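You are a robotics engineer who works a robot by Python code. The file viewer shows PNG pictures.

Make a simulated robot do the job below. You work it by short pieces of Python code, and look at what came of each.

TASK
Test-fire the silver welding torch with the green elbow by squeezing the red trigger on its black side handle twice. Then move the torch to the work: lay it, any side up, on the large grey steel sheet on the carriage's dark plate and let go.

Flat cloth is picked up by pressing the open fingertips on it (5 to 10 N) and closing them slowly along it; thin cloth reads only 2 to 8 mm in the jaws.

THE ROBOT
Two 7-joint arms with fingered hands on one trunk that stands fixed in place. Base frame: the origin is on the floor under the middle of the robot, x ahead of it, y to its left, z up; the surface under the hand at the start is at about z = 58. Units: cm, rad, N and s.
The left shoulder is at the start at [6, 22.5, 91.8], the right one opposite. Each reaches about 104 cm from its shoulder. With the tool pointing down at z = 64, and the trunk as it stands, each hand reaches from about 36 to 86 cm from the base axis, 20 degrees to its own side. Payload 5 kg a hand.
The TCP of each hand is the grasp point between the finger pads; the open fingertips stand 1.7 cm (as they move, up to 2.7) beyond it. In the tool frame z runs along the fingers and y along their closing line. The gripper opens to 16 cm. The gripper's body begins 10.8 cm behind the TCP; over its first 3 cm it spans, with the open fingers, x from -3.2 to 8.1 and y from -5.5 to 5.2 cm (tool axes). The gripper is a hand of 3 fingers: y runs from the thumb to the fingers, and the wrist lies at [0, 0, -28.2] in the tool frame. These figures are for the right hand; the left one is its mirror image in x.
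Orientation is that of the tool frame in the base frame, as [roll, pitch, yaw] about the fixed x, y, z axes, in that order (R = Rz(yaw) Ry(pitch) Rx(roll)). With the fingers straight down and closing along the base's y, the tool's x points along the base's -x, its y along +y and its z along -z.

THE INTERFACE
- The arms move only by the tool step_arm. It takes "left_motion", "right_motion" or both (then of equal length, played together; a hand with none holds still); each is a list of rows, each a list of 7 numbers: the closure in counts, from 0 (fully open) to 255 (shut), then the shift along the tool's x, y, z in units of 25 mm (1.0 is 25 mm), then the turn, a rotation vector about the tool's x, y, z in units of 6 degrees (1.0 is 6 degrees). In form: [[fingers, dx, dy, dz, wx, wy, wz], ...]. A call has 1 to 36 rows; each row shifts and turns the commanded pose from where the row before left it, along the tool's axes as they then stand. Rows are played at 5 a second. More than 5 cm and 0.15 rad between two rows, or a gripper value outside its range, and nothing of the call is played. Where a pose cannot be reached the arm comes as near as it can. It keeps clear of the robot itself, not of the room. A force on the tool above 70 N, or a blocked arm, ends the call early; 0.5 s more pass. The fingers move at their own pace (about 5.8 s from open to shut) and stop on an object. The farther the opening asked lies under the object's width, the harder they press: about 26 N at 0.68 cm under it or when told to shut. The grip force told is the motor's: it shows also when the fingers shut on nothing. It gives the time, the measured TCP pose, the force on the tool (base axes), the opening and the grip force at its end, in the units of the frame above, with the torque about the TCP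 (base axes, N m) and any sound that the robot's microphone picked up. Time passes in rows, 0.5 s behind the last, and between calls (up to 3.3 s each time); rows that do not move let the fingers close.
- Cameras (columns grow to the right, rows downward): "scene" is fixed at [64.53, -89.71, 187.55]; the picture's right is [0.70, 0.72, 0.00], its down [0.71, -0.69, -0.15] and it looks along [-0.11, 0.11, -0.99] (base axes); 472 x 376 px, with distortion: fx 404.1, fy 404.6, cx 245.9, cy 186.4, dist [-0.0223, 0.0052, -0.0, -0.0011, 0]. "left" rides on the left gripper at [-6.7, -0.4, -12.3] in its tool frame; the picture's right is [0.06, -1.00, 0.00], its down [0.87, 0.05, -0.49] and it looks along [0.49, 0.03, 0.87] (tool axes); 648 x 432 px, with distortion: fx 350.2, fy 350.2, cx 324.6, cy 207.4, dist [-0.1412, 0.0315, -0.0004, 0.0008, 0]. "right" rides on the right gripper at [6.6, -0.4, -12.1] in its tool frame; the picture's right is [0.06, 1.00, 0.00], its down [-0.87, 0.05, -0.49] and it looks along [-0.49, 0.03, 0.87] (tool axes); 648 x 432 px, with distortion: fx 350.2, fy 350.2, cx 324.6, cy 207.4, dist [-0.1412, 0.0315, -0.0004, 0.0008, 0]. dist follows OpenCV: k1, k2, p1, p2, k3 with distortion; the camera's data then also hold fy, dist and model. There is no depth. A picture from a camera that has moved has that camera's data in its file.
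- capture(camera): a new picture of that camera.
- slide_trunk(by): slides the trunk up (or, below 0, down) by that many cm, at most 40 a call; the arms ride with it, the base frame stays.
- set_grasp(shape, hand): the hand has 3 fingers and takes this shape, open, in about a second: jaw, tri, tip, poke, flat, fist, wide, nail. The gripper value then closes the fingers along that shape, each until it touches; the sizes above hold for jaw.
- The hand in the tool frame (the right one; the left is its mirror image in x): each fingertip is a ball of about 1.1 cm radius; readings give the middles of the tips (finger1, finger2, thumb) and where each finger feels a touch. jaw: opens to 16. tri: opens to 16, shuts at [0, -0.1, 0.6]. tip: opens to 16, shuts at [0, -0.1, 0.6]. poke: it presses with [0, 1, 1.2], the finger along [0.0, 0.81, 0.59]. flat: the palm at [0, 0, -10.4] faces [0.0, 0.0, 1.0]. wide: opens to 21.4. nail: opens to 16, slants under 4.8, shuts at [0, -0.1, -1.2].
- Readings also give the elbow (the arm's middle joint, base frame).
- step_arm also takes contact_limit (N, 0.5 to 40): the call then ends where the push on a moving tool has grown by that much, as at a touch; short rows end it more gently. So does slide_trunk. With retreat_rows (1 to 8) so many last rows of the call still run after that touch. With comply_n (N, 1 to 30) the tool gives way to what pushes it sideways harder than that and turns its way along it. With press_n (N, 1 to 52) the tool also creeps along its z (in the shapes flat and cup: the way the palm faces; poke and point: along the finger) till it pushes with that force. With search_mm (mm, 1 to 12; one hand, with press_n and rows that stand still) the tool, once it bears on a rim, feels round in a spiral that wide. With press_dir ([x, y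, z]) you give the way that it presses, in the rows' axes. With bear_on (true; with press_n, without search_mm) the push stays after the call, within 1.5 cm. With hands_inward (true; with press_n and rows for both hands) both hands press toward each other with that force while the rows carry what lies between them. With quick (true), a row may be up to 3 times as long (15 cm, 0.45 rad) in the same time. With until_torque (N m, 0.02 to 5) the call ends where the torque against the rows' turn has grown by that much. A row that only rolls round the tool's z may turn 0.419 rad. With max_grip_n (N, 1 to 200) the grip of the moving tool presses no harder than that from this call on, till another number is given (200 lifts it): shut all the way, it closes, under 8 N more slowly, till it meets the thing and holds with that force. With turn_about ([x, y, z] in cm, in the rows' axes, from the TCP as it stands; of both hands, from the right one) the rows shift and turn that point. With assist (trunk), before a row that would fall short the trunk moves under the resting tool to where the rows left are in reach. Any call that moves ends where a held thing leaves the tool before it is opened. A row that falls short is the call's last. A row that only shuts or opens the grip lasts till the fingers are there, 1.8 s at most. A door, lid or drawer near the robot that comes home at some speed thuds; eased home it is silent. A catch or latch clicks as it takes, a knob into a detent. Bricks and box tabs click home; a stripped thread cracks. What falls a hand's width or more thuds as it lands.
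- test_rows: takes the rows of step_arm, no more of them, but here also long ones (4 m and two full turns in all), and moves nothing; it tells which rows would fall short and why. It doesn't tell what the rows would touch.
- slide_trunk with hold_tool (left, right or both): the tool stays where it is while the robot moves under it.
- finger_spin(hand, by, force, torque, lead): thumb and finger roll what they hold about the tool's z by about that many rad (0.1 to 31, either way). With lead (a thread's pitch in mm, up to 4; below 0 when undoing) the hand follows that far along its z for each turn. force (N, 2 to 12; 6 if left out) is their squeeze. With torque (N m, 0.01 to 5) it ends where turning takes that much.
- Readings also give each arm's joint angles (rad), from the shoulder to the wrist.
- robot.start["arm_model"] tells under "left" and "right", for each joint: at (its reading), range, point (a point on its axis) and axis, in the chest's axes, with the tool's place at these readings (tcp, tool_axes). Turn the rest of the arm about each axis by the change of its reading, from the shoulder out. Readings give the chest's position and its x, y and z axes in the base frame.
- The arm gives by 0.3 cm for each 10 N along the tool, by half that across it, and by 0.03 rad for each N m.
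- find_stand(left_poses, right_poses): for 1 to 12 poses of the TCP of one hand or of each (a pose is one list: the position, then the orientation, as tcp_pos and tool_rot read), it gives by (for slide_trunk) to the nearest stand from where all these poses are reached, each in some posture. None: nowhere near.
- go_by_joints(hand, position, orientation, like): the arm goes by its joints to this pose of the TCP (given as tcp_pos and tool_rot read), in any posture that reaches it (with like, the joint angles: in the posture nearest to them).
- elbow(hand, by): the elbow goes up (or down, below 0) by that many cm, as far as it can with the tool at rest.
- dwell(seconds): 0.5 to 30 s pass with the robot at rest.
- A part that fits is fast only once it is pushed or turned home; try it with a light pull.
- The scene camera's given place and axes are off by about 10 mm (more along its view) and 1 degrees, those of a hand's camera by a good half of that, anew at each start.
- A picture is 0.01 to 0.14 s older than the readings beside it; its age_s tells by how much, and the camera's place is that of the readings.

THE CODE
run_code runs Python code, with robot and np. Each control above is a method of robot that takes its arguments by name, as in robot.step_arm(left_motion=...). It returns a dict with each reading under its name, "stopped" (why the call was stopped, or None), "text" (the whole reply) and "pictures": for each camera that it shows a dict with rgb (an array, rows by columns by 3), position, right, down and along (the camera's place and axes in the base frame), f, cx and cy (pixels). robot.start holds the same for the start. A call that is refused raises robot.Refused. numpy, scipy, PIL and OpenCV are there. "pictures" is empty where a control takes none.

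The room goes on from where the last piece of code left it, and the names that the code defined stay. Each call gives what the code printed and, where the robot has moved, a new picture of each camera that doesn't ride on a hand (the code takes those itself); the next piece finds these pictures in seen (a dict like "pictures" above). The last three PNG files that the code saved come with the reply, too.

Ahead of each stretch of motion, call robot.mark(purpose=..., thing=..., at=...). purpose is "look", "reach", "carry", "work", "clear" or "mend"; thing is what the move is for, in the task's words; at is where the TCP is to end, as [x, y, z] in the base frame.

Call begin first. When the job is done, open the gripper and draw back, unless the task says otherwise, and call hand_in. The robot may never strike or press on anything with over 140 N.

Request:
begin()

```text
The code runs in /workdir/runs/start0.
t: 0.0
left_tcp_pos: [53.15, -1.27, 81.13]
left_tool_rot: [-3.141, -0.001, 3.141]
left_force: [-0.3, 0.3, -0.4]
left_moment: [0.01, 0.0, 0.01]
left_finger_gap: 15.99
left_grasp_force: 0.1
left_shape: jaw
left_fingertips: [[-1.51, 9.14, 0.64], [1.48, 9.09, 0.6], [0.0, -9.15, 0.45]]
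left_joint angles: [-0.935, 0.705, -0.569, 1.707, -0.257, 1.14, 1.681]
left_elbow: [24.59, 11.87, 126.04]
right_tcp_pos: [39.23, -59.56, 83.57]
right_tool_rot: [-3.14, 0.0, 3.141]
right_force: [0.0, -0.2, 0.5]
right_moment: [-0.06, 0.02, 0.02]
right_finger_gap: 16.01
right_grasp_force: 0.0
right_shape: jaw
right_fingertips: [[1.43, 9.01, 0.7], [-1.49, 9.07, 0.74], [0.03, -9.18, 0.57]]
right_joint angles: [0.634, 0.124, -0.075, 1.778, -0.63, 1.206, -2.482]
right_elbow: [13.06, -41.07, 126.74]
trunk travel left (down, up): [-30.6, 28.4]
chest position: [-0.03, 0.1, 91.79]
chest axes: [[1.0, 0.0004, -0.0001], [-0.0004, 1.0, 0.0002], [0.0001, -0.0002, 1.0]]
at 0 s; pictures: scene
```

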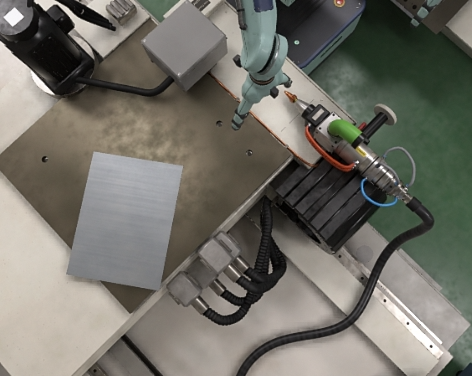

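```python
from PIL import Image
import cv2
print(robot.start.keys())
print(robot.start['arm_model'])
def save(p,name,s=1,crop=None):
    a=p['rgb'] if isinstance(p,dict) else p
    im=Image.fromarray(np.asarray(a).astype(np.uint8))
    if crop: im=im.crop(crop)
    if s!=1: im=im.resize((int(im.width*s),int(im.height*s)),Image.LANCZOS)
    im.save(name)
P0={}
for c in ['scene','left','right']:
    r=robot.capture(camera=c)
    P0[c]=r['pictures'][c]
    print({k:v for k,v in P0[c].items() if k!='rgb'})
save(P0['scene'],'s0.png',3)
save(P0['left'],'l0.png',2)
save(P0['right'],'r0.png',2)
```

```text
dict_keys(['stopped', 'text', 't', 'left_tcp_pos', 'left_tool_rot', 'left_force', 'left_moment', 'left_finger_gap', 'left_grasp_force', 'left_shape', 'left_fingertips', 'left_joint angles', 'left_elbow', 'right_tcp_pos', 'right_tool_rot', 'right_force', 'right_moment', 'right_finger_gap', 'right_grasp_force', 'right_shape', 'right_fingertips', 'right_joint angles', 'right_elbow', 'trunk travel left (down, up)', 'chest position', 'chest axes', 'pictures', 'arm_model'])
{'left': {'at': [-0.93619, 0.70581, -0.56933, 1.70711, -0.25639, 1.13987, 1.6811], 'range': [[-2.25147, 2.25147], [-1.46608, 2.05949], [-2.56563, 2.56563], [0.03491, 2.56563], [-2.86234, 2.86234], [-2.86234, 2.86234], [-3.00197, 3.00197]], 'point': [[5.99, 16.64, -16.04], [5.99, 22.5, 0.0], [10.63, 19.73, 10.78], [24.6, 11.83, 34.19], [35.05, 6.93, 31.03], [53.17, -1.18, 17.5], [53.17, -1.19, 10.5]], 'axis': [[-0.0001, 0.343, 0.9393], [0.8054, 0.5568, -0.2033], [-0.3844, 0.2296, -0.8942], [0.4352, 0.8993, 0.0438], [-0.7544, 0.3376, 0.563], [0.0951, 0.8611, 0.4995], [-0.0002, 0.0008, 1.0]], 'slides': [False, False, False, False, False, False, False], 'tcp': [53.18, -1.21, -10.67], 'tool_axes': [[-1.0, -0.0002, -0.0002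], [-0.0002, 1.0, -0.0008], [0.0002, -0.0008, -1.0]]}, 'right': {'at': [0.63443, 0.12427, -0.0754, 1.77901, -0.63006, 1.20532, -2.48238], 'range': [[-2.25147, 2.25147], [-1.46608, 2.05949], [-2.56563, 2.56563], [0.03491, 2.56563], [-2.86234, 2.86234], [-2.86234, 2.86234], [-3.00197, 3.00197]], 'point': [[5.99, -16.61, -16.03], [5.99, -22.47, 0.01], [7.2, -27.4, 10.94], [12.93, -41.1, 35.13], [22.0, -48.41, 32.45], [39.19, -59.67, 20.0], [39.19, -59.68, 13.0]], 'axis': [[0.0001, 0.3428, -0.9394], [0.5927, 0.7566, 0.2761], [0.0998, -0.4091, 0.907], [0.6512, 0.7161, 0.2514], [0.7155, -0.4687, -0.5181], [0.6843, 0.5305, -0.5004], [-0.0001, -0.0003, -1.0]], 'slides': [False, False, False, False, False, False, False], 'tcp': [39.19, -59.68, -8.17], 'tool_axes': [[-1.0, -0.0004, 0.0001], [-0.0004, 1.0, -0.0003], [-0.0001, -0.0003, -1.0]]}}
{'position': array([ 64.53, -89.71, 187.55]), 'right': array([0.6985, 0.7156, 0.    ]), 'down': array([ 0.707 , -0.6901, -0.1547]), 'along': array([-0.1107,  0.108 , -0.988 ]), 'f': 404.1, 'cx': 245.9, 'cy': 186.4, 'fy': 404.6, 'dist': array([-0.0223,  0.0052, -0.    , -0.0011,  0.    ]), 'model': 'radial', 'age_s': 0.073}
{'position': array([59.75, -1.51, 93.41]), 'right': array([-0.0625, -0.9981,  0.    ]), 'down': array([-0.8693,  0.0544,  0.4912]), 'along': array([-0.4903,  0.0307, -0.871 ]), 'f': 350.2, 'cx': 324.6, 'cy': 207.4, 'fy': 350.2, 'dist': array([-0.1412,  0.0315, -0.0004,  0.0008,  0.    ]), 'model': 'radial', 'age_s': 0.045}
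{'position': array([ 32.69, -60.04,  95.58]), 'right': array([-6.27e-02,  9.98e-01, -3.00e-04]), 'down': array([0.8688, 0.0547, 0.4921]), 'along': array([ 0.4911,  0.0306, -0.8705]), 'f': 350.2, 'cx': 324.6, 'cy': 207.4, 'fy': 350.2, 'dist': array([-0.1412,  0.0315, -0.0004,  0.0008,  0.    ]), 'model': 'radial', 'age_s': 0.035}
at 0 s; pictures: s0.png, l0.png, r0.png
```

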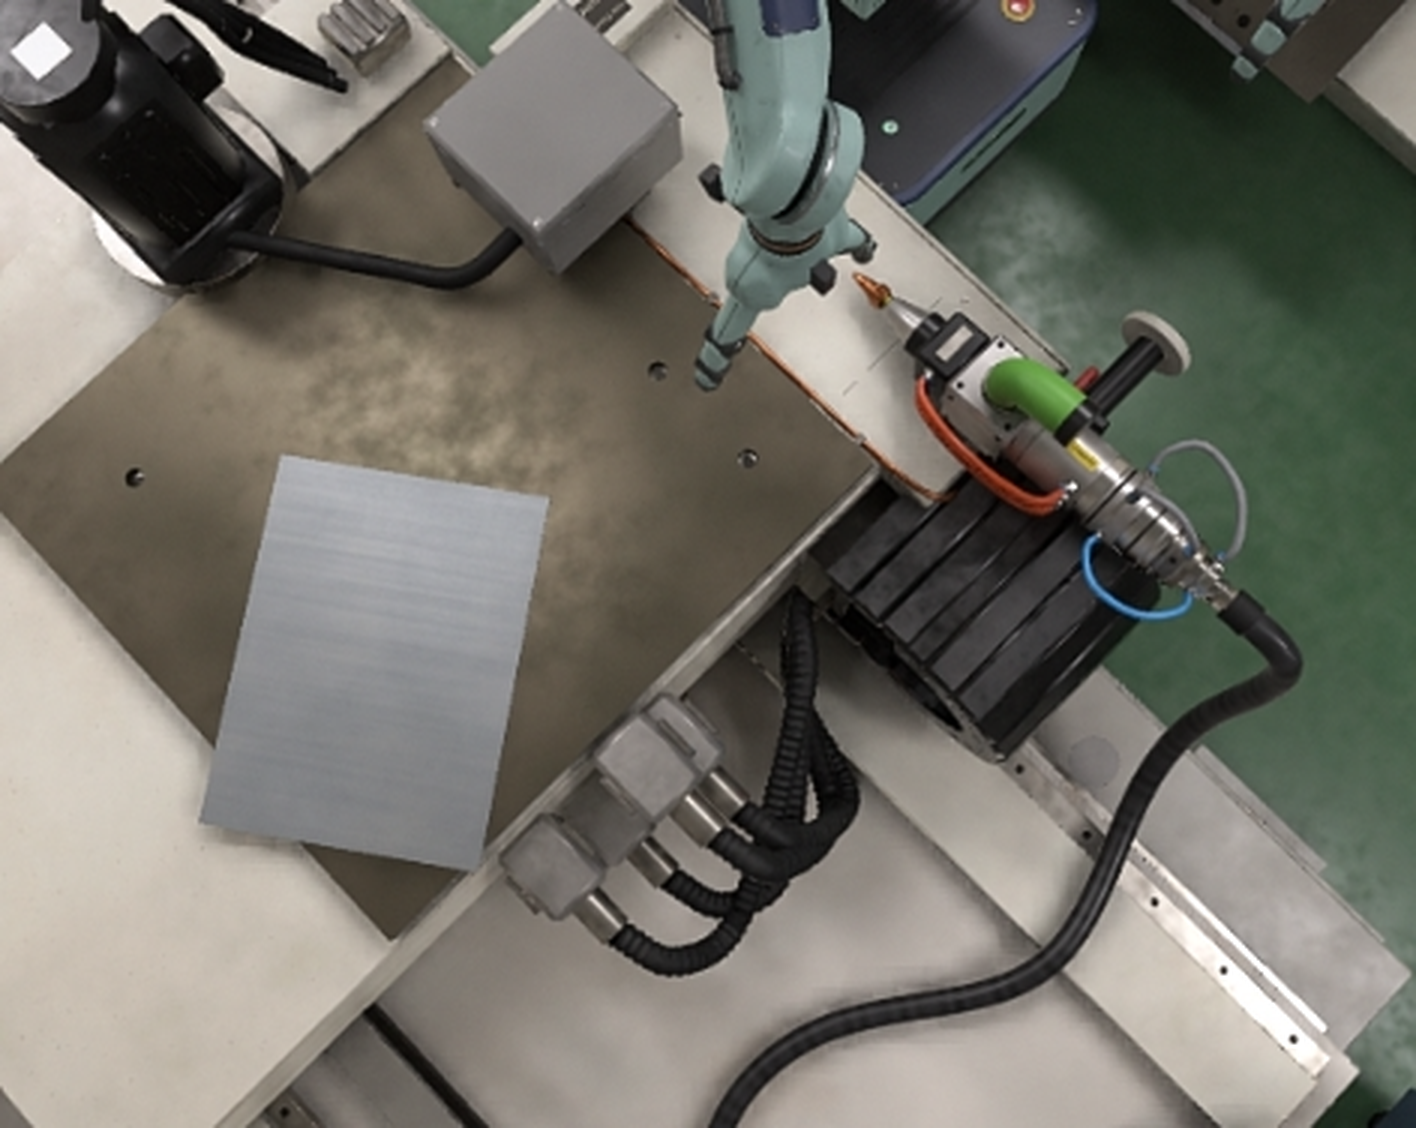

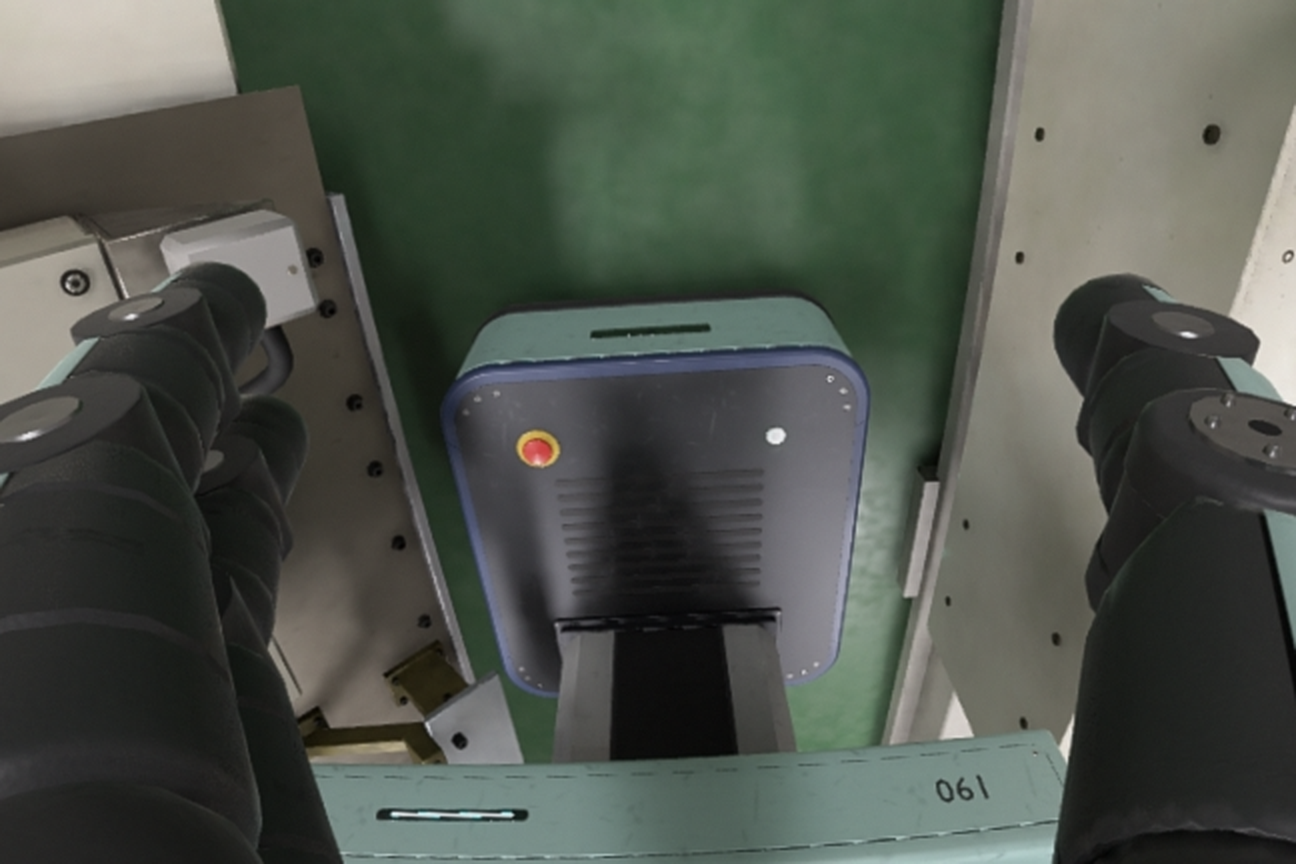

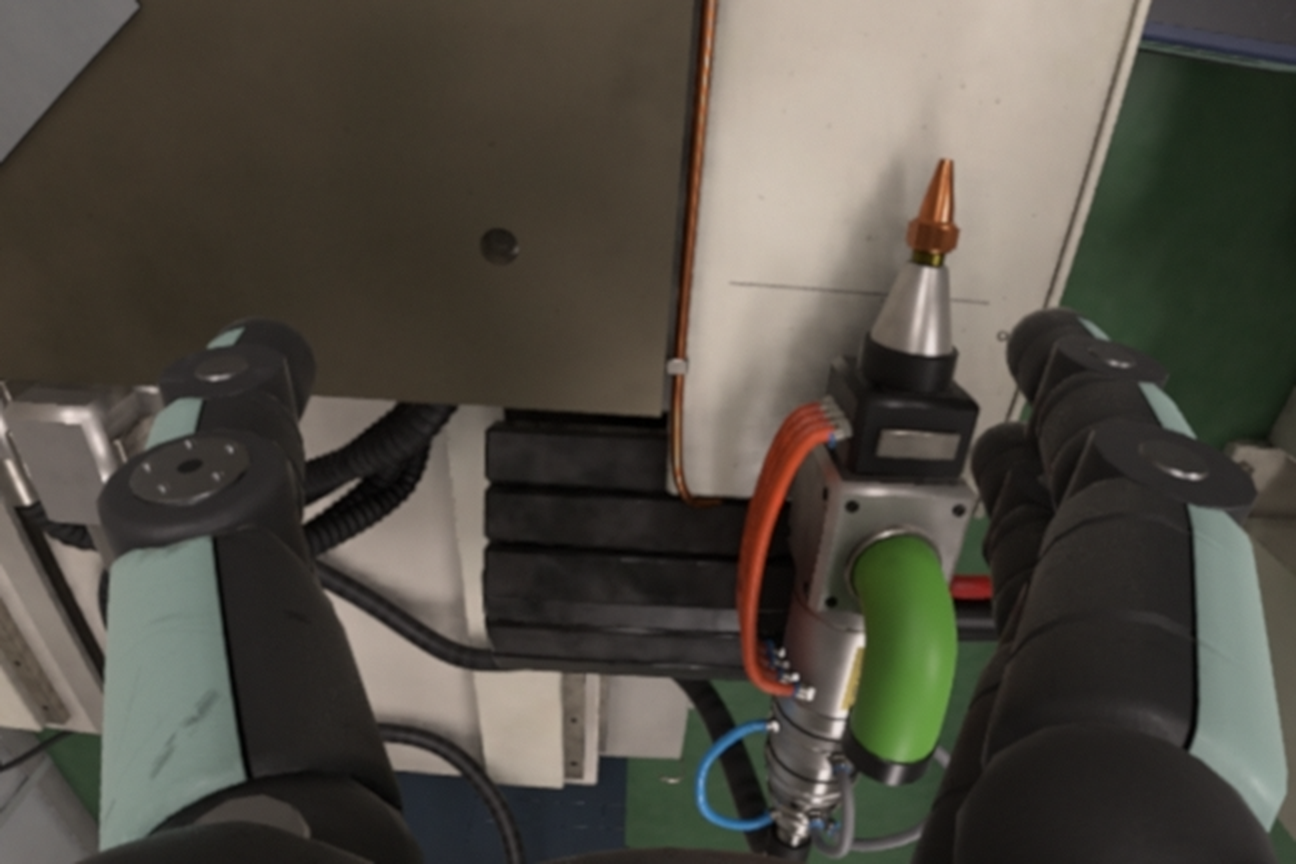

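```python
from scipy.spatial.transform import Rotation as Rot
def Kof(p): return np.array([[p['f'],0,p['cx']],[0,p.get('fy',p['f']),p['cy']],[0,0,1.]])
def Rof(p):
    M=np.array([p['right'],p['down'],p['along']],float).T
    u,s,vt=np.linalg.svd(M); return u@vt
def ray(p,uv):
    n=cv2.undistortPointsIter(np.array([[uv]],float),Kof(p),np.array(p['dist'],float),None,None,(3,100,1e-9))[0,0]
    d=Rof(p)@np.array([n[0],n[1],1]); return np.array(p['position'],float),d/np.linalg.norm(d)
def onz(p,uv,z):
    o,d=ray(p,uv); return o+d*(z-o[2])/d[2]
def proj(p,X):
    X=np.atleast_2d(np.array(X,float)); c=(X-np.array(p['position']))@Rof(p)
    return cv2.projectPoints(c,np.zeros(3),np.zeros(3),Kof(p),np.array(p['dist'],float))[0][:,0]
def tri(*obs):
    A=np.zeros((3,3));b=np.zeros(3);rs=[ray(p,uv) for p,uv in obs]
    for o,d in rs:
        M=np.eye(3)-np.outer(d,d);A+=M;b+=M@o
    X=np.linalg.solve(A,b)
    return X.round(2),[round(float(np.linalg.norm(np.cross(X-o,d))),2) for o,d in rs]
from PIL import ImageDraw
def zoom(p,name,box,s,step=10,gamma=1.0,pts=None):
    a=np.asarray(p['rgb']).astype(float)/255
    a=(a**gamma*255).astype(np.uint8)
    im=Image.fromarray(a).crop(box); im=im.resize((im.width*s,im.height*s),Image.BICUBIC)
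    d=ImageDraw.Draw(im)
    for x in range((box[0]//step+1)*step,box[2],step):
        X=(x-box[0]+.5)*s; d.line([X,0,X,8],fill='yellow'); d.text((X+2,8),str(x),fill='yellow')
        for y in range((box[1]//step+1)*step,box[3],step):
            Y=(y-box[1]+.5)*s; d.ellipse([X-1,Y-1,X+1,Y+1],fill='yellow')
    for y in range((box[1]//step+1)*step,box[3],step):
        Y=(y-box[1]+.5)*s; d.line([0,Y,8,Y],fill='yellow'); d.text((10,Y-5),str(y),fill='yellow')
    if pts is not None:
        for u,v in pts:
            X=(u-box[0]+.5)*s;Y=(v-box[1]+.5)*s; d.ellipse([X-2,Y-2,X+2,Y+2],fill='cyan')
    im.save(name)
zoom(P0['scene'],'a.png',(275,80,425,220),8,gamma=0.7)
zoom(P0['right'],'b.png',(330,60,560,432),4,step=20,gamma=0.7)
```

```text
at 0 s; pictures: a.png, b.png
```

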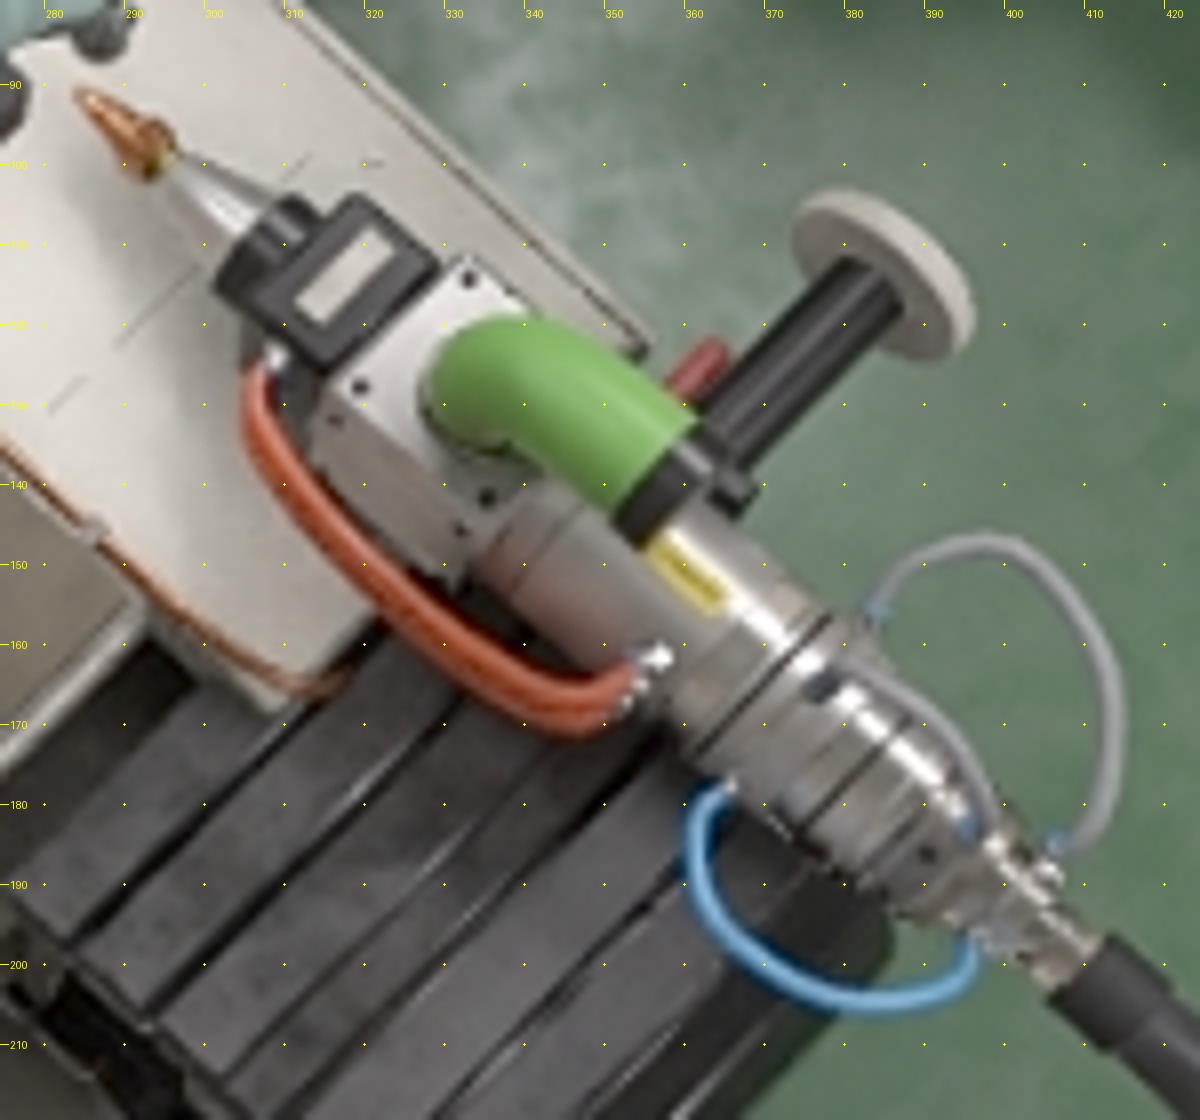

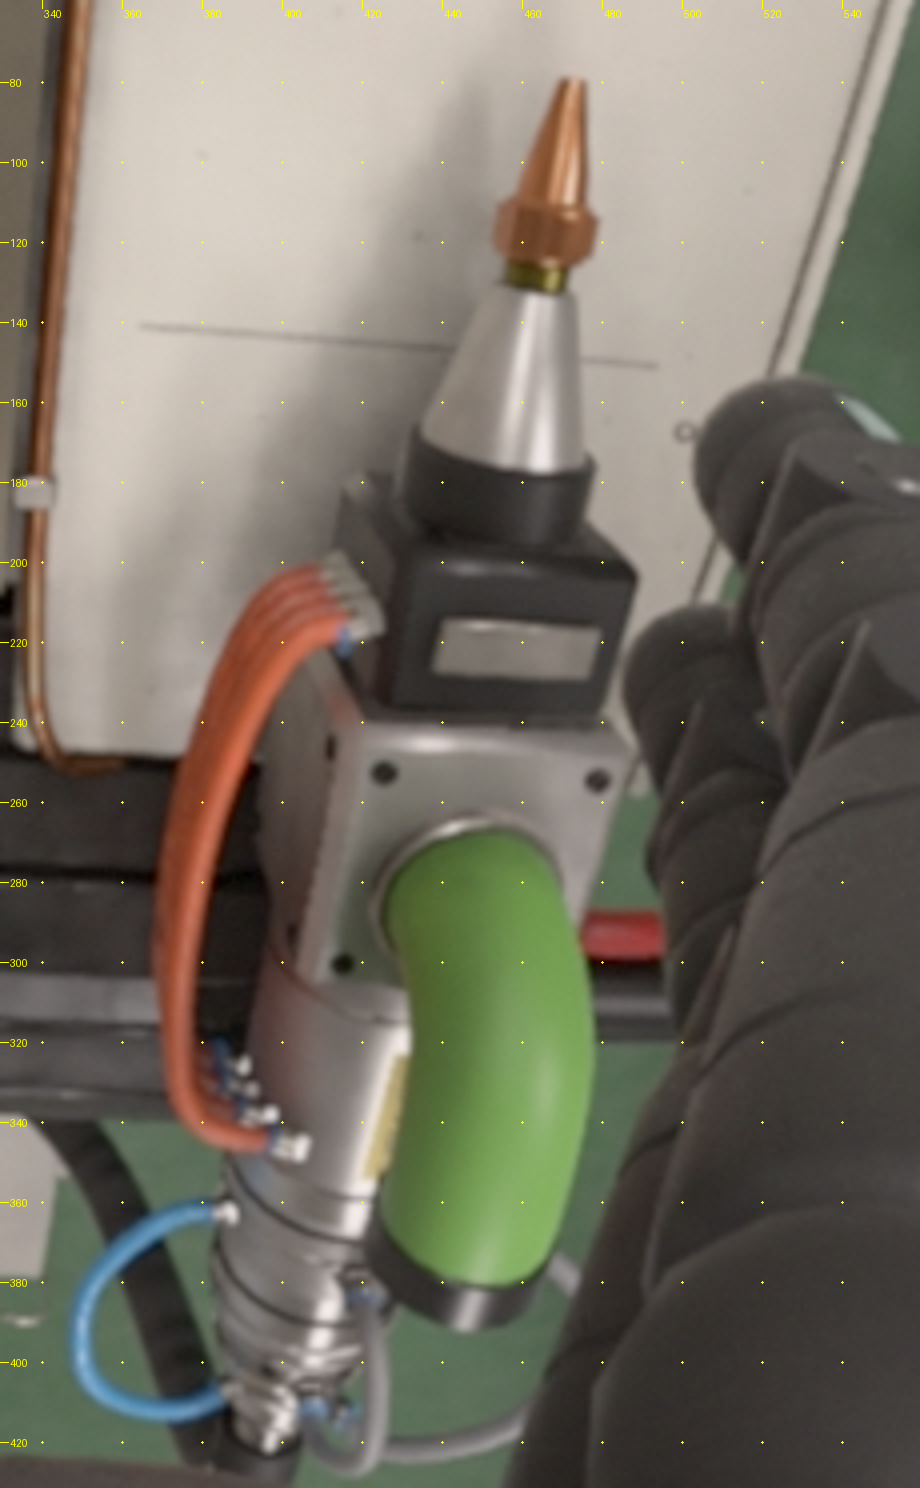

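```python
S=P0['scene'];R0=P0['right']
pairs={'tip':((284,91),(472.5,79)),'scrA':((319.5,127.7),(425.5,252.5)),'scrB':((333,114.3),(478.7,254.5)),'scrC':((335.3,141.6),(415.3,300.3)),
'blue1':((365,177.3),(386,362.5)),'fit':((357,161.5),(403,346)),'hole':((249,152.5),(249.5,122.7)),'clip':((286.2,146),(338,182.5)),
'sheetc':((182.5,165.2),(70,3)),'platec':((292,155),(330,207.5)),'label':((317.4,114),(458.5,221.7))}
for k,(a,b) in pairs.items(): print(k,tri((S,a),(R0,b)))
for z in (58,60,62,64,66):
    print(z,[onz(S,uv,z).round(1)[:2] for uv in [(364,135),(384,115),(385,113),(364.5,123.5),(359,129)]])
# own fingertips
def Rt(r): return Rot.from_euler('xyz',r).as_matrix()
st=robot.start
for h in ('left','right'):
    T=np.array(st[h+'_tcp_pos'])+np.array(st[h+'_fingertips'])@Rt(st[h+'_tool_rot']).T
    print(T,proj(S,T),proj(P0[h],T))
```

```text
tip (array([ 36.75, -45.49,  62.24]), [0.36, 0.36])
scrA (array([ 53.81, -47.75,  66.65]), [0.45, 0.45])
scrB (array([ 53.84, -41.65,  66.52]), [0.55, 0.55])
scrC (array([ 60.31, -47.58,  67.  ]), [0.46, 0.46])
blue1 (array([ 74.47, -48.41,  64.98]), [0.4, 0.4])
fit (array([ 69.29, -47.1 ,  66.22]), [0.5, 0.5])
hole (array([ 43.07, -67.26,  60.13]), [0.07, 0.07])
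clip (array([ 49.77, -57.24,  59.53]), [0.23, 0.23])
sheetc (array([ 31.29, -85.41,  59.35]), [0.44, 0.44])
platec (array([ 53.2 , -57.94,  59.32]), [0.2, 0.2])
label (array([ 50.24, -44.8 ,  65.95]), [0.48, 0.48])
58 [array([ 65.1, -35.4]), array([ 65. , -25.5]), array([ 64.8, -24.8]), array([ 62.5, -32.4]), array([ 62.5, -35.1])]
60 [array([ 65.1, -36.3]), array([ 65. , -26.5]), array([ 64.8, -25.8]), array([ 62.5, -33.3]), array([ 62.5, -36. ])]
62 [array([ 65.1, -37.1]), array([ 65. , -27.5]), array([ 64.8, -26.8]), array([ 62.5, -34.2]), array([ 62.6, -36.8])]
64 [array([ 65. , -37.9]), array([ 65. , -28.5]), array([ 64.8, -27.8]), array([ 62.6, -35.1]), array([ 62.6, -37.6])]
66 [array([ 65. , -38.8]), array([ 65. , -29.5]), array([ 64.8, -28.8]), array([ 62.6, -35.9]), array([ 62.6, -38.5])]
[[ 54.66477019   7.86872297  80.48307358]
 [ 51.67478262   7.8205187   80.52609319]
 [ 53.14413249 -10.42026322  80.68542308]] [[459.78857165 -10.32244233]
 [452.09184681 -16.96359962]
 [415.2410592   25.57241459]] [[111.64735688 173.8999795 ]
 [134.08940978 233.29189981]
 [543.85726694 183.95155746]]
[[ 37.80533939 -50.55028037  82.85565109]
 [ 40.7253744  -50.49207471  82.81555558]
 [ 39.19455891 -68.74087678  83.01462128]] [[279.98254381  77.8923403 ]
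 [287.68143078  85.04236667]
 [235.86461845 125.88069357]] [[542.91192775 176.39944216]
 [521.42189876 233.98443458]
 [108.16615057 183.31619679]]
at 0 s; pictures: none, as the robot has not moved
```

```python
sh=[(93.3,151.7),(182.5,165.2),(159.5,289.8),(66.5,273.8)]
SH=np.array([onz(S,uv,59.5) for uv in sh]);print(SH.round(1),SH.mean(0),[np.linalg.norm(SH[i]-SH[i-1]) for i in range(4)])
def topview(p,z,name,xr=(0,130),yr=(-135,-10),s=9,gamma=0.8):
    # image: up = +x, left = +y
    xs=np.arange(xr[1],xr[0],-1/s); ys=np.arange(yr[1],yr[0],-1/s)
    X,Y=np.meshgrid(xs,ys,indexing='ij')
    W=np.stack([X.ravel(),Y.ravel(),np.full(X.size,z)],1)
    c=(W-np.array(p['position']))@Rof(p); x=c[:,0]/c[:,2];y=c[:,1]/c[:,2];k=p['dist'];r2=x*x+y*y
    rad=1+k[0]*r2+k[1]*r2*r2
    u=(x*rad+2*k[2]*x*y+k[3]*(r2+2*x*x))*p['f']+p['cx']; v=(y*rad+k[2]*(r2+2*y*y)+2*k[3]*x*y)*p['fy']+p['cy']
    a=((np.asarray(p['rgb'])/255.)**gamma*255).astype(np.uint8)
    im=Image.fromarray(cv2.remap(a,u.reshape(X.shape).astype(np.float32),v.reshape(X.shape).astype(np.float32),cv2.INTER_CUBIC))
    d=ImageDraw.Draw(im); stp=10 if xr[1]-xr[0]>50 else 2
    for x in range(int(xr[0]),int(xr[1]),stp):
        d.text((2,(xr[1]-x)*s-5),str(x),fill='yellow')
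        for y in range(int(np.ceil(yr[0]/stp)*stp),int(yr[1]),stp):
            a,b=(yr[1]-y)*s,(xr[1]-x)*s; d.ellipse([a-1.5,b-1.5,a+1.5,b+1.5],fill='yellow')
    for y in range(int(np.ceil(yr[0]/stp)*stp),int(yr[1]),stp): d.text(((yr[1]-y)*s-8,2),str(y),fill='yellow')
    im.save(name)
topview(S,60,'a.png')
```

```text
[[   7.3 -103.3   59.5]
 [  30.9  -85.5   59.5]
 [  54.7 -117.4   59.5]
 [  30.9 -134.9   59.5]] [  30.92540467 -110.27434018   59.5       ] [np.float64(39.436553274171516), np.float64(29.550645369682655), np.float64(39.71332406707534), np.float64(29.558162871359595)]
at 0 s; pictures: a.png
```

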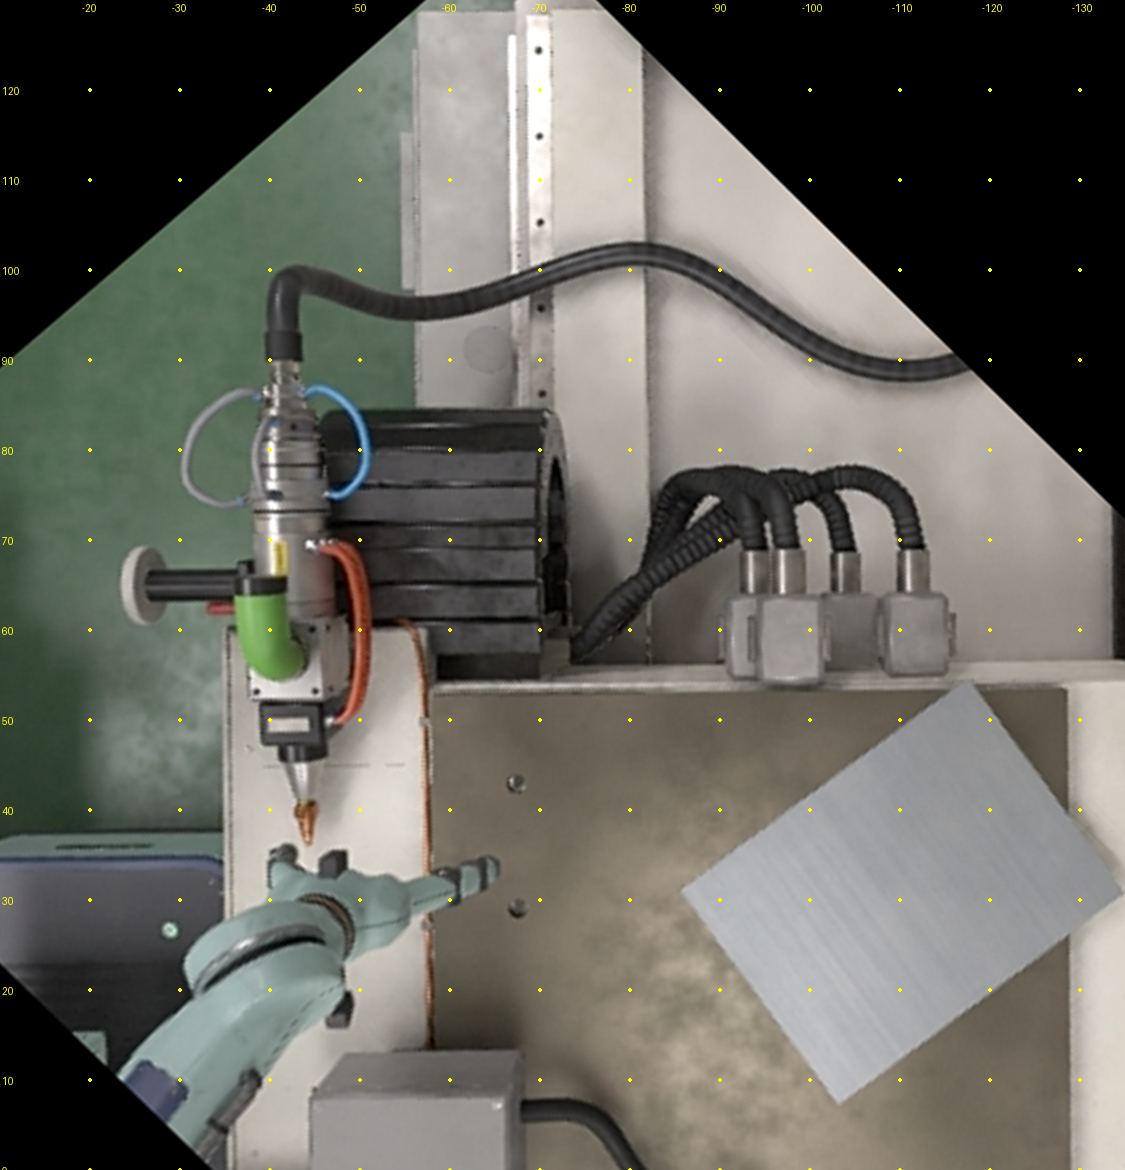

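```python
print('elbow cap',tri((S,(356,139.5)),(R0,(443,367))))
AM=robot.start['arm_model']['right']
def fk(q,chestz=91.79,full=False):
    pts=np.array(AM['point'],float);ax=np.array(AM['axis'],float);p=np.array(AM['tcp'],float);R=np.array(AM['tool_axes'],float).T
    P=np.vstack([pts,p])
    for i in range(6,-1,-1):
        r=Rot.from_rotvec(ax[i]/np.linalg.norm(ax[i])*(q[i]-AM['at'][i])).as_matrix()
        P[i+1:]=(P[i+1:]-pts[i])@r.T+pts[i];R=r@R
    P+=np.array([0,0.1,chestz])
    return (P,R) if full else (P[-1],R)
pts=np.array(AM['point']);print(np.linalg.norm(pts[3]-pts[1]),np.linalg.norm(pts[5]-pts[3]))
def RPY(R): return Rot.from_matrix(R).as_euler('xyz').tolist()
Rz=lambda a:Rot.from_euler('z',a,degrees=True).as_matrix()
Ry=lambda a:Rot.from_euler('y',a,degrees=True).as_matrix()
Rx=lambda a:Rot.from_euler('x',a,degrees=True).as_matrix()
RD=np.diag([-1.,1,-1])
def fs(*poses):
    r=robot.find_stand(right_poses=[list(map(float,p))+RPY(R) for p,R in poses]);return r['text']
print('trig',fs(([64,-36.5,63],Rz(-90)@RD)))
for flip in (0,180):
  for lean in (0,20,30,35,40,45,50):
    Rg=Ry(-lean)@Rz(flip)@RD
    print(flip,lean,'|',fs(([64,-44.7,73],Rg)),'|',fs(([31,-110,74],Rz(-53)@Rg)),'|',fs(([29,-106,74],Rz(-53)@Rg)))
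```

```text
elbow cap (array([ 64.37, -44.87,  72.92]), [0.48, 0.48])
40.35659673461082 35.543626714222626
trig by: 0.0
0 0 | by: 10.0 | by: None | by: None
0 20 | by: 0.0 | by: None | by: None
0 30 | by: 0.0 | by: None | by: None
0 35 | by: 0.0 | by: None | by: 0.0
0 40 | by: 0.0 | by: None | by: 0.0
0 45 | by: 0.0 | by: None | by: 0.0
0 50 | by: 0.0 | by: 0.0 | by: 0.0
180 0 | by: 10.0 | by: None | by: None
180 20 | by: 0.0 | by: None | by: None
180 30 | by: 0.0 | by: None | by: None
180 35 | by: 0.0 | by: None | by: 0.0
180 40 | by: 0.0 | by: None | by: 0.0
180 45 | by: 0.0 | by: None | by: 0.0
180 50 | by: 0.0 | by: 0.0 | by: 0.0
at 0 s; pictures: scene
```

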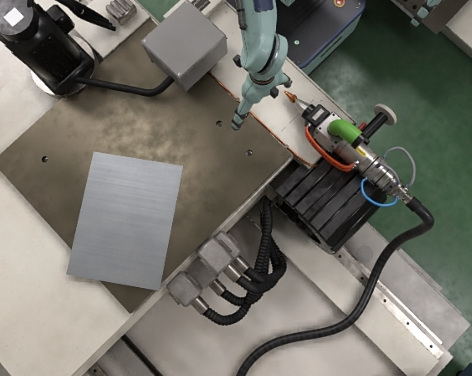

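```python
from scipy.spatial.transform import Slerp
from scipy.special import comb
last=dict(robot.start)
def cur(): return np.array(last['right_tcp_pos'],float),Rt(last['right_tool_rot'])
def cnt(gap): return float(np.clip(255*(1-gap/16),0,255))
def mkrows(poses,grips,start=None):
    p,R=start if start else cur(); rows=[]
    for (p2,R2),g in zip(poses,grips):
        d=R.T@(np.array(p2)-p)/2.5; w=Rot.from_matrix(R.T@R2).as_rotvec()/np.radians(6)
        rows.append([float(g)]+d.tolist()+w.tolist()); p,R=np.array(p2,float),R2
    return rows
def bez(C,t):
    C=np.array(C,float);n=len(C)-1
    return sum(comb(n,i)*t**i*(1-t)**(n-i)*C[i] for i in range(n+1))
def ease(t,a=0.25):
    t=float(np.clip(t,0,1));v=1/(1-a)
    return v*t*t/(2*a) if t<a else (1-v*(1-t)**2/(2*a) if t>1-a else v*(t-a/2))
def slerp(A,B,t): return A@Rot.from_rotvec(Rot.from_matrix(A.T@B).as_rotvec()*t).as_matrix()
def show(r):
    print('\n'.join(l for l in r['text'].split('\n') if not l.startswith('left') and not l.startswith('chest axes')))
def play(rows,**k):
    global last
    r=robot.step_arm(right_motion=rows,**k); last=r; show(r); return r
def cap(c='right'): return robot.capture(camera=c)['pictures'][c]
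p0,Rs=cur(); RT=Rz(-90)@RD
N=18
C=[p0,[47,-44,84.5],[60,-35,83],[63.5,-35.5,74.5]]
poses=[(bez(C,ease((i+1)/N)),slerp(Rs,RT,ease((i+1)/(N-2)))) for i in range(N)]
grips=[cnt(16-6*min(1,(i+1)/(N-2))) for i in range(N)]
rows=mkrows(poses,grips)
for (p,R),g in zip(poses,grips):
    h=8*(1-g/255)+1.1
    print(p.round(1),(p+R@[0,-h,1.7]).round(1),(p+R@[0,h,1.7]).round(1))
print(np.abs(np.array(rows)).max(0))
print(robot.test_rows(right_motion=rows)['text'])
```

```text
[ 39.4 -59.2  83.6] [ 39.3 -68.1  81.9] [ 39.6 -50.3  81.9]
[ 40.  -58.   83.7] [ 39.4 -66.8  82. ] [ 40.6 -49.3  81.9]
[ 41.  -56.2  83.7] [ 39.8 -64.7  82. ] [ 42.3 -47.8  82. ]
[ 42.5 -53.8  83.8] [ 40.4 -61.8  82.1] [ 44.7 -45.7  82.1]
[ 44.5 -50.9  83.8] [ 41.4 -58.4  82.1] [ 47.6 -43.4  82.1]
[ 46.6 -48.2  83.7] [ 42.6 -55.1  82. ] [ 50.6 -41.3  82. ]
[ 48.7 -45.7  83.5] [ 44.  -51.9  81.8] [ 53.5 -39.5  81.7]
[ 50.9 -43.5  83.1] [ 45.5 -48.8  81.4] [ 56.2 -38.1  81.4]
[ 53.  -41.5  82.6] [ 47.1 -46.   80.9] [ 58.8 -37.   80.9]
[ 55.  -39.8  81.9] [ 48.7 -43.4  80.2] [ 61.3 -36.2  80.2]
[ 56.9 -38.4  81.1] [ 50.4 -41.1  79.4] [ 63.4 -35.7  79.4]
[ 58.7 -37.2  80.1] [ 52.1 -39.   78.4] [ 65.3 -35.4  78.4]
[ 60.3 -36.4  78.9] [ 53.7 -37.3  77.2] [ 66.9 -35.4  77.2]
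[ 61.7 -35.8  77.5] [ 55.2 -36.2  75.8] [ 68.1 -35.4  75.8]
[ 62.6 -35.5  76.3] [ 56.3 -35.6  74.6] [ 68.9 -35.4  74.6]
[ 63.1 -35.5  75.3] [ 57.  -35.5  73.6] [ 69.2 -35.5  73.6]
[ 63.4 -35.5  74.7] [ 57.3 -35.5  73. ] [ 69.5 -35.5  73. ]
[ 63.5 -35.5  74.5] [ 57.4 -35.5  72.8] [ 69.6 -35.5  72.8]
[9.56250000e+01 4.62323940e-01 1.32524854e+00 5.42867305e-01
 9.95622797e-04 9.95032912e-04 1.24952809e+00]
every row is in reach
right fingertips at the last pose, as now bent (base frame): [[72.4, -34.1, 73.9], [72.4, -37.1, 73.9], [54.2, -35.6, 74.1]]
at 0 s; pictures: scene
```

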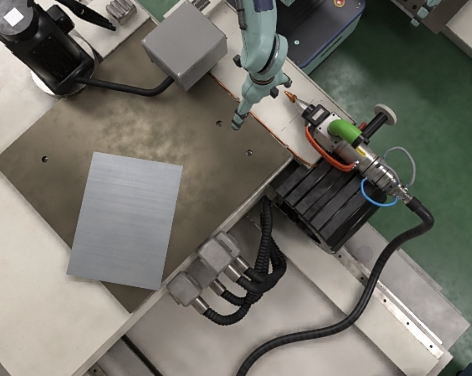

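```python
robot.mark(purpose="reach",thing="red trigger on the torch's black side handle",at=[63.5,-35.5,74.5])
r=play(rows)
R1=cap();S1=cap('scene');save(R1,'r1.png',2)
```

```text
t: 4.0
right_tcp_pos: [63.56, -35.53, 74.63]
right_tool_rot: [3.139, -0.006, 1.57]
right_force: [-0.2, -0.6, -0.8]
right_moment: [0.01, -0.03, 0.03]
right_finger_gap: 9.81
right_grasp_force: 0.1
right_shape: jaw
right_fingertips: [[1.51, 6.0, 0.58], [-1.55, 6.01, 0.6], [0.02, -6.2, 0.48]]
right_joint angles: [0.105, 0.614, -0.068, 1.529, -0.677, 1.145, -0.269]
right_elbow: [32.08, -35.7, 119.39]
right joints allow a turn about the tool's z of: [5.236, -2.967]
trunk travel left (down, up): [-30.6, 28.4]
chest position: [-0.03, 0.11, 91.79]
at 4 s; pictures: scene, r1.png
```

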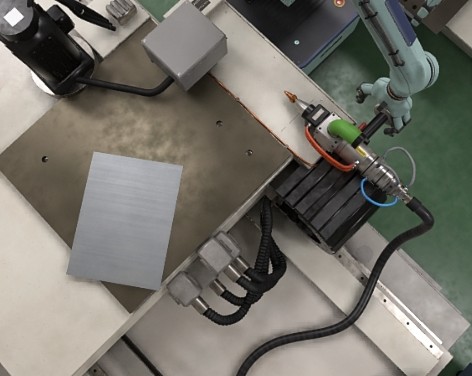

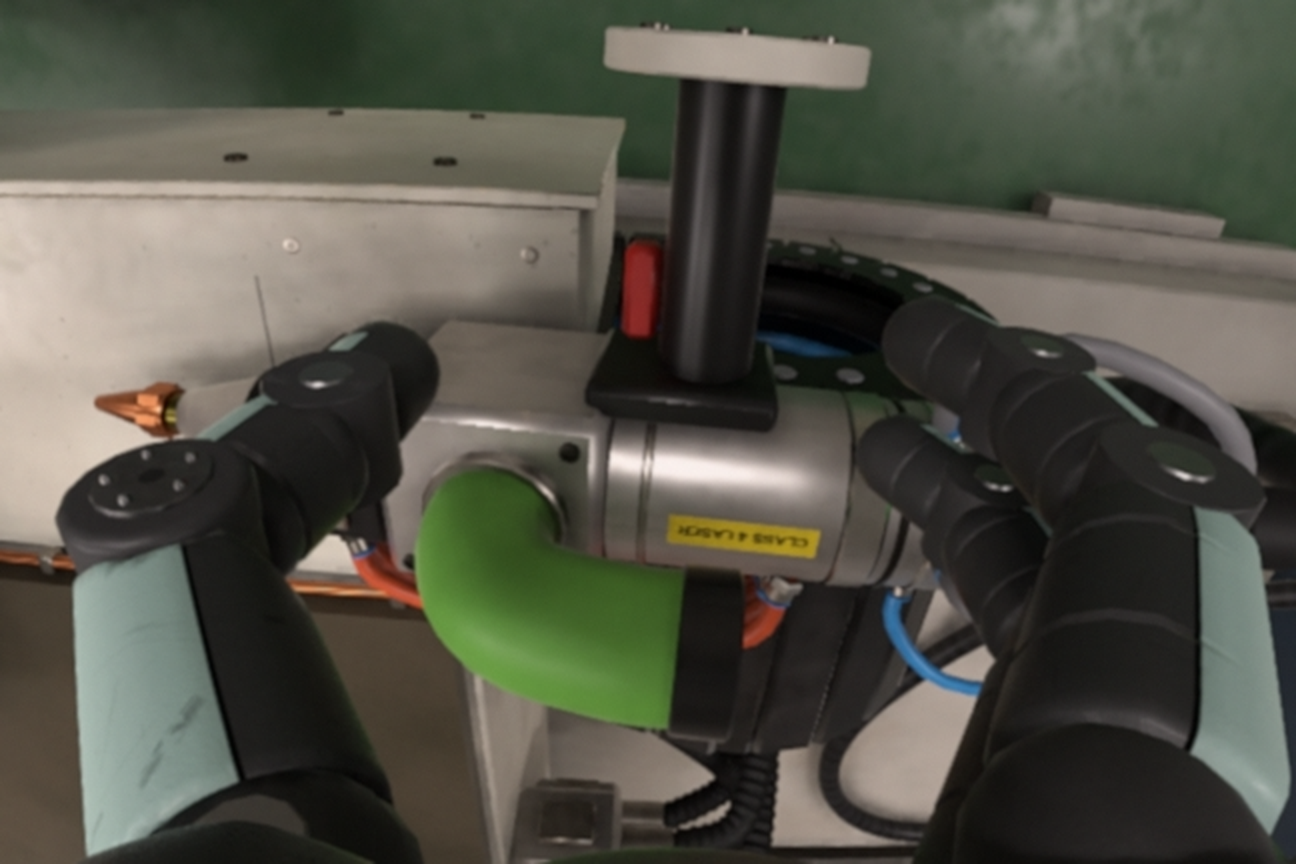

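```python
zoom(R1,'a.png',(260,0,450,250),6,gamma=0.6)
zoom(R1,'b.png',(180,190,480,400),4,gamma=0.6)
print({k:v for k,v in R1.items() if k!='rgb'})
for k,uv in {'tip':(47.5,201.5),'scrA':(204,280.5),'blue1':(449,296),'fit':(390,295),'clip':(23,281)}.items():
    print(k,tri((R0,pairs[k][1]),(R1,uv)),tri((S,pairs[k][0]),(R1,uv)))
```

```text
{'position': array([ 63.11, -29.01,  86.56]), 'right': array([ 9.98e-01,  6.29e-02, -9.00e-04]), 'down': array([ 0.0554, -0.8719,  0.4864]), 'along': array([ 0.0299, -0.4855, -0.8738]), 'f': 350.2, 'cx': 324.6, 'cy': 207.4, 'fy': 350.2, 'dist': array([-0.1412,  0.0315, -0.0004,  0.0008,  0.    ]), 'model': 'radial', 'age_s': 0.045}
tip (array([ 37.26, -44.92,  59.61]), [0.21, 0.21]) (array([ 36.7 , -44.73,  59.69]), [0.75, 0.75])
scrA (array([ 54.59, -47.85,  65.59]), [0.1, 0.1]) (array([ 54.3 , -47.3 ,  66.23]), [0.59, 0.59])
blue1 (array([ 74.77, -48.82,  64.86]), [0.2, 0.2]) (array([ 74.45, -48.23,  65.73]), [0.04, 0.04])
fit (array([ 69.29, -47.67,  66.24]), [0.14, 0.14]) (array([ 69.18, -46.93,  67.19]), [0.06, 0.06])
clip (array([ 42.16, -53.34,  68.  ]), [5.78, 5.78]) (array([ 44.83, -53.17,  65.25]), [7.52, 7.52])
at 4 s; pictures: a.png, b.png
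```

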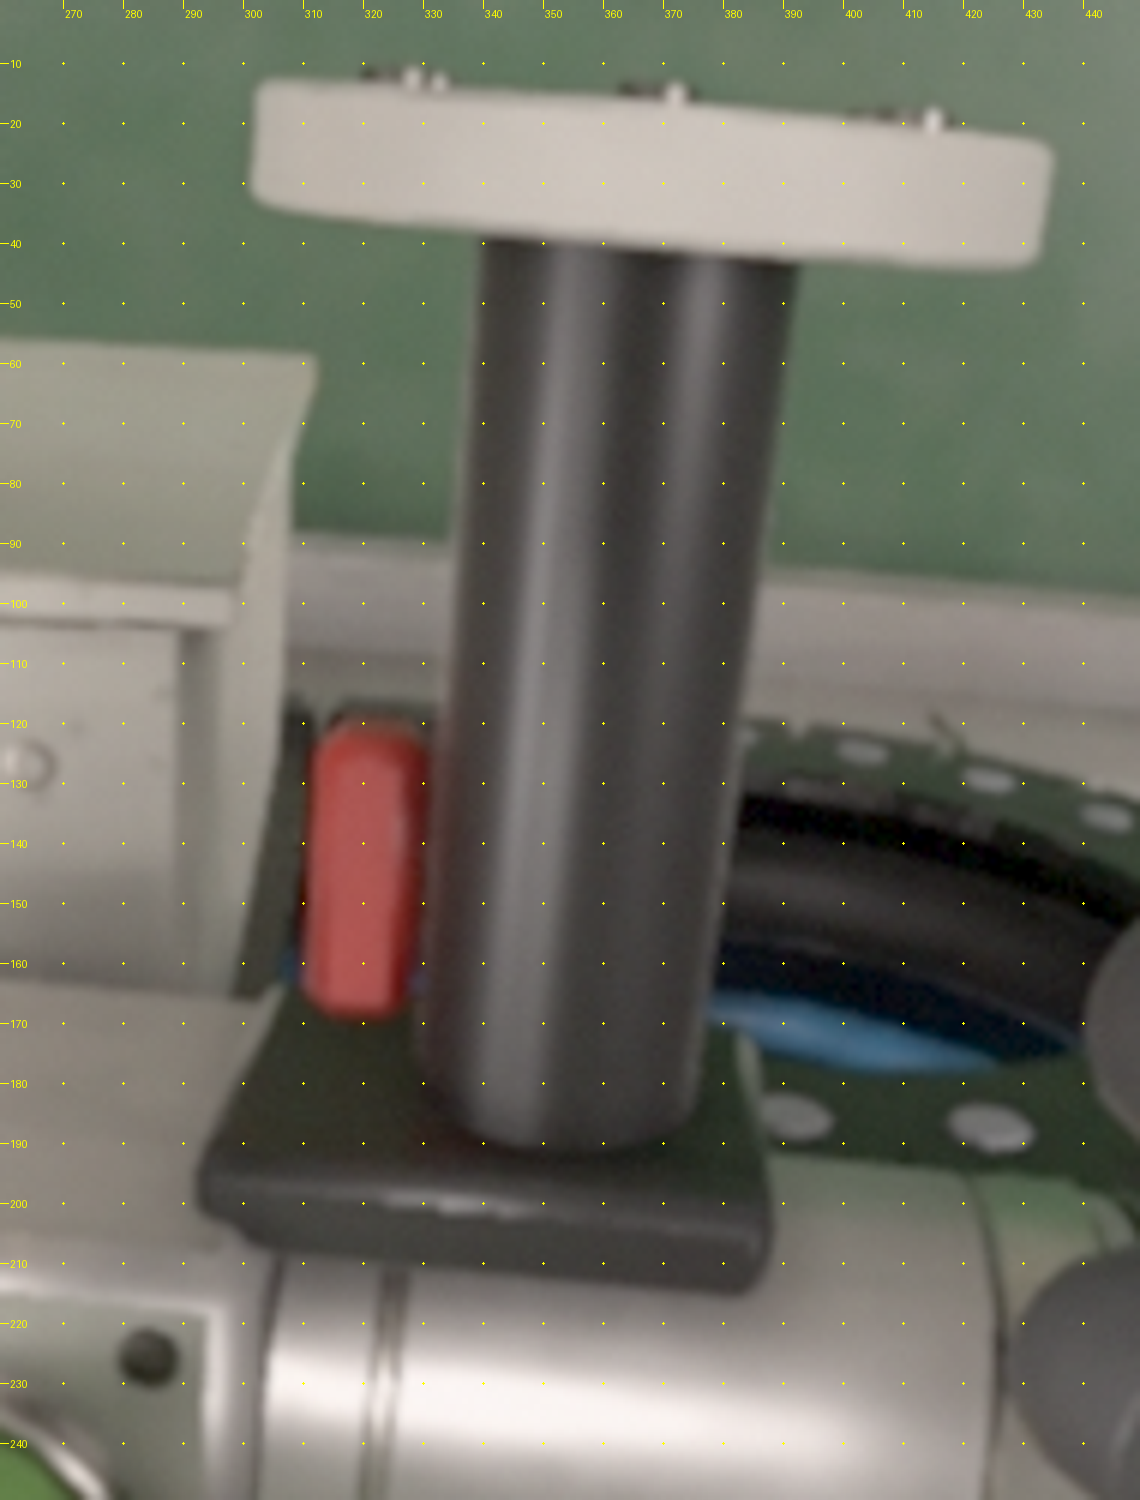

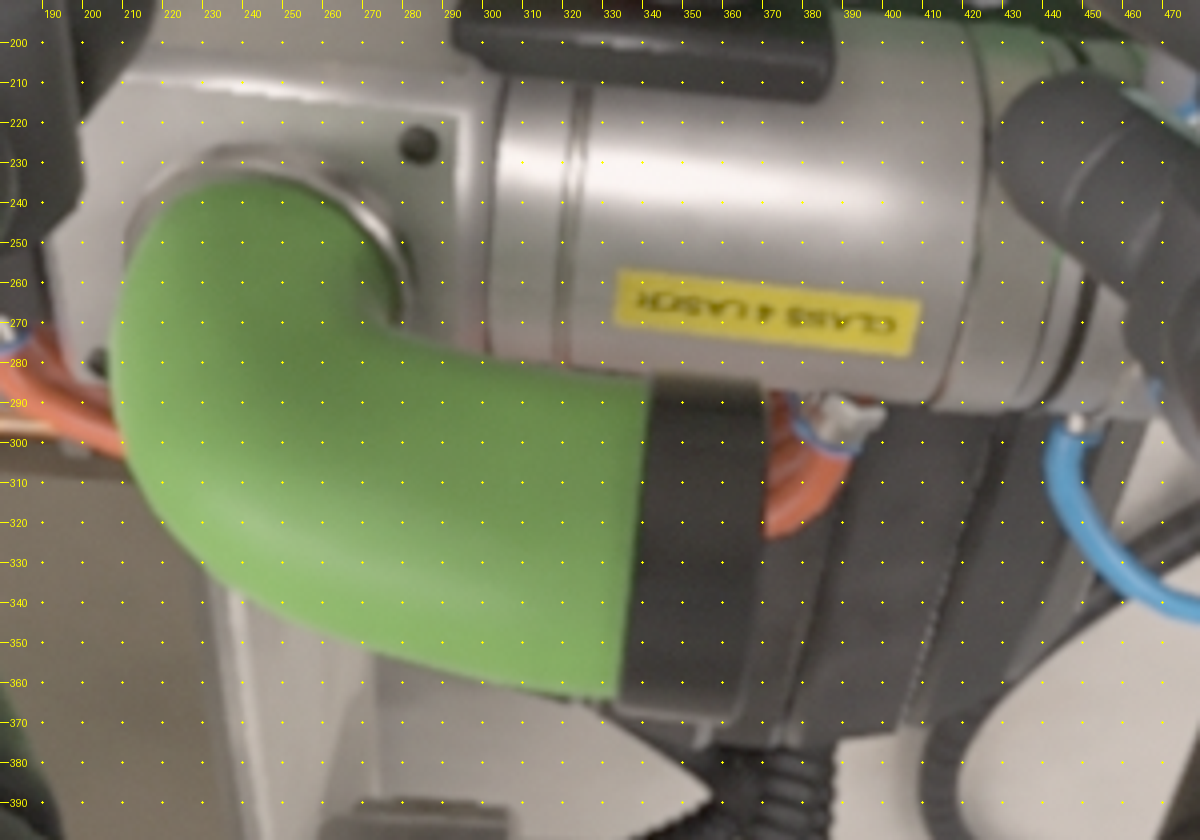

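```python
def ballpts(p,c,r,n=24):
    v=c-p['position'];d=np.linalg.norm(v);v=v/d;a=np.cross(v,[0.3,0.2,1]);a/=np.linalg.norm(a);b=np.cross(v,a)
    return proj(p,[c+r*(np.cos(t)*a+np.sin(t)*b) for t in np.linspace(0,2*np.pi,n,endpoint=False)])
def tips(r): return np.array(r['right_tcp_pos'])+np.array(r['right_fingertips'])@Rt(r['right_tool_rot']).T
r1=r
zoom(R1,'a.png',(20,130,260,300),6,gamma=0.6,pts=np.vstack([ballpts(R1,c,1.1) for c in tips(r1)]))
zoom(R1,'b.png',(400,130,648,360),5,gamma=0.6,pts=np.vstack([ballpts(R1,c,1.1) for c in tips(r1)]))
zoom(S1,'c.png',(330,70,425,160),12,gamma=0.7,pts=np.vstack([ballpts(S1,c,1.1) for c in tips(r1)]))
```

```text
at 4 s; pictures: a.png, b.png, c.png
```

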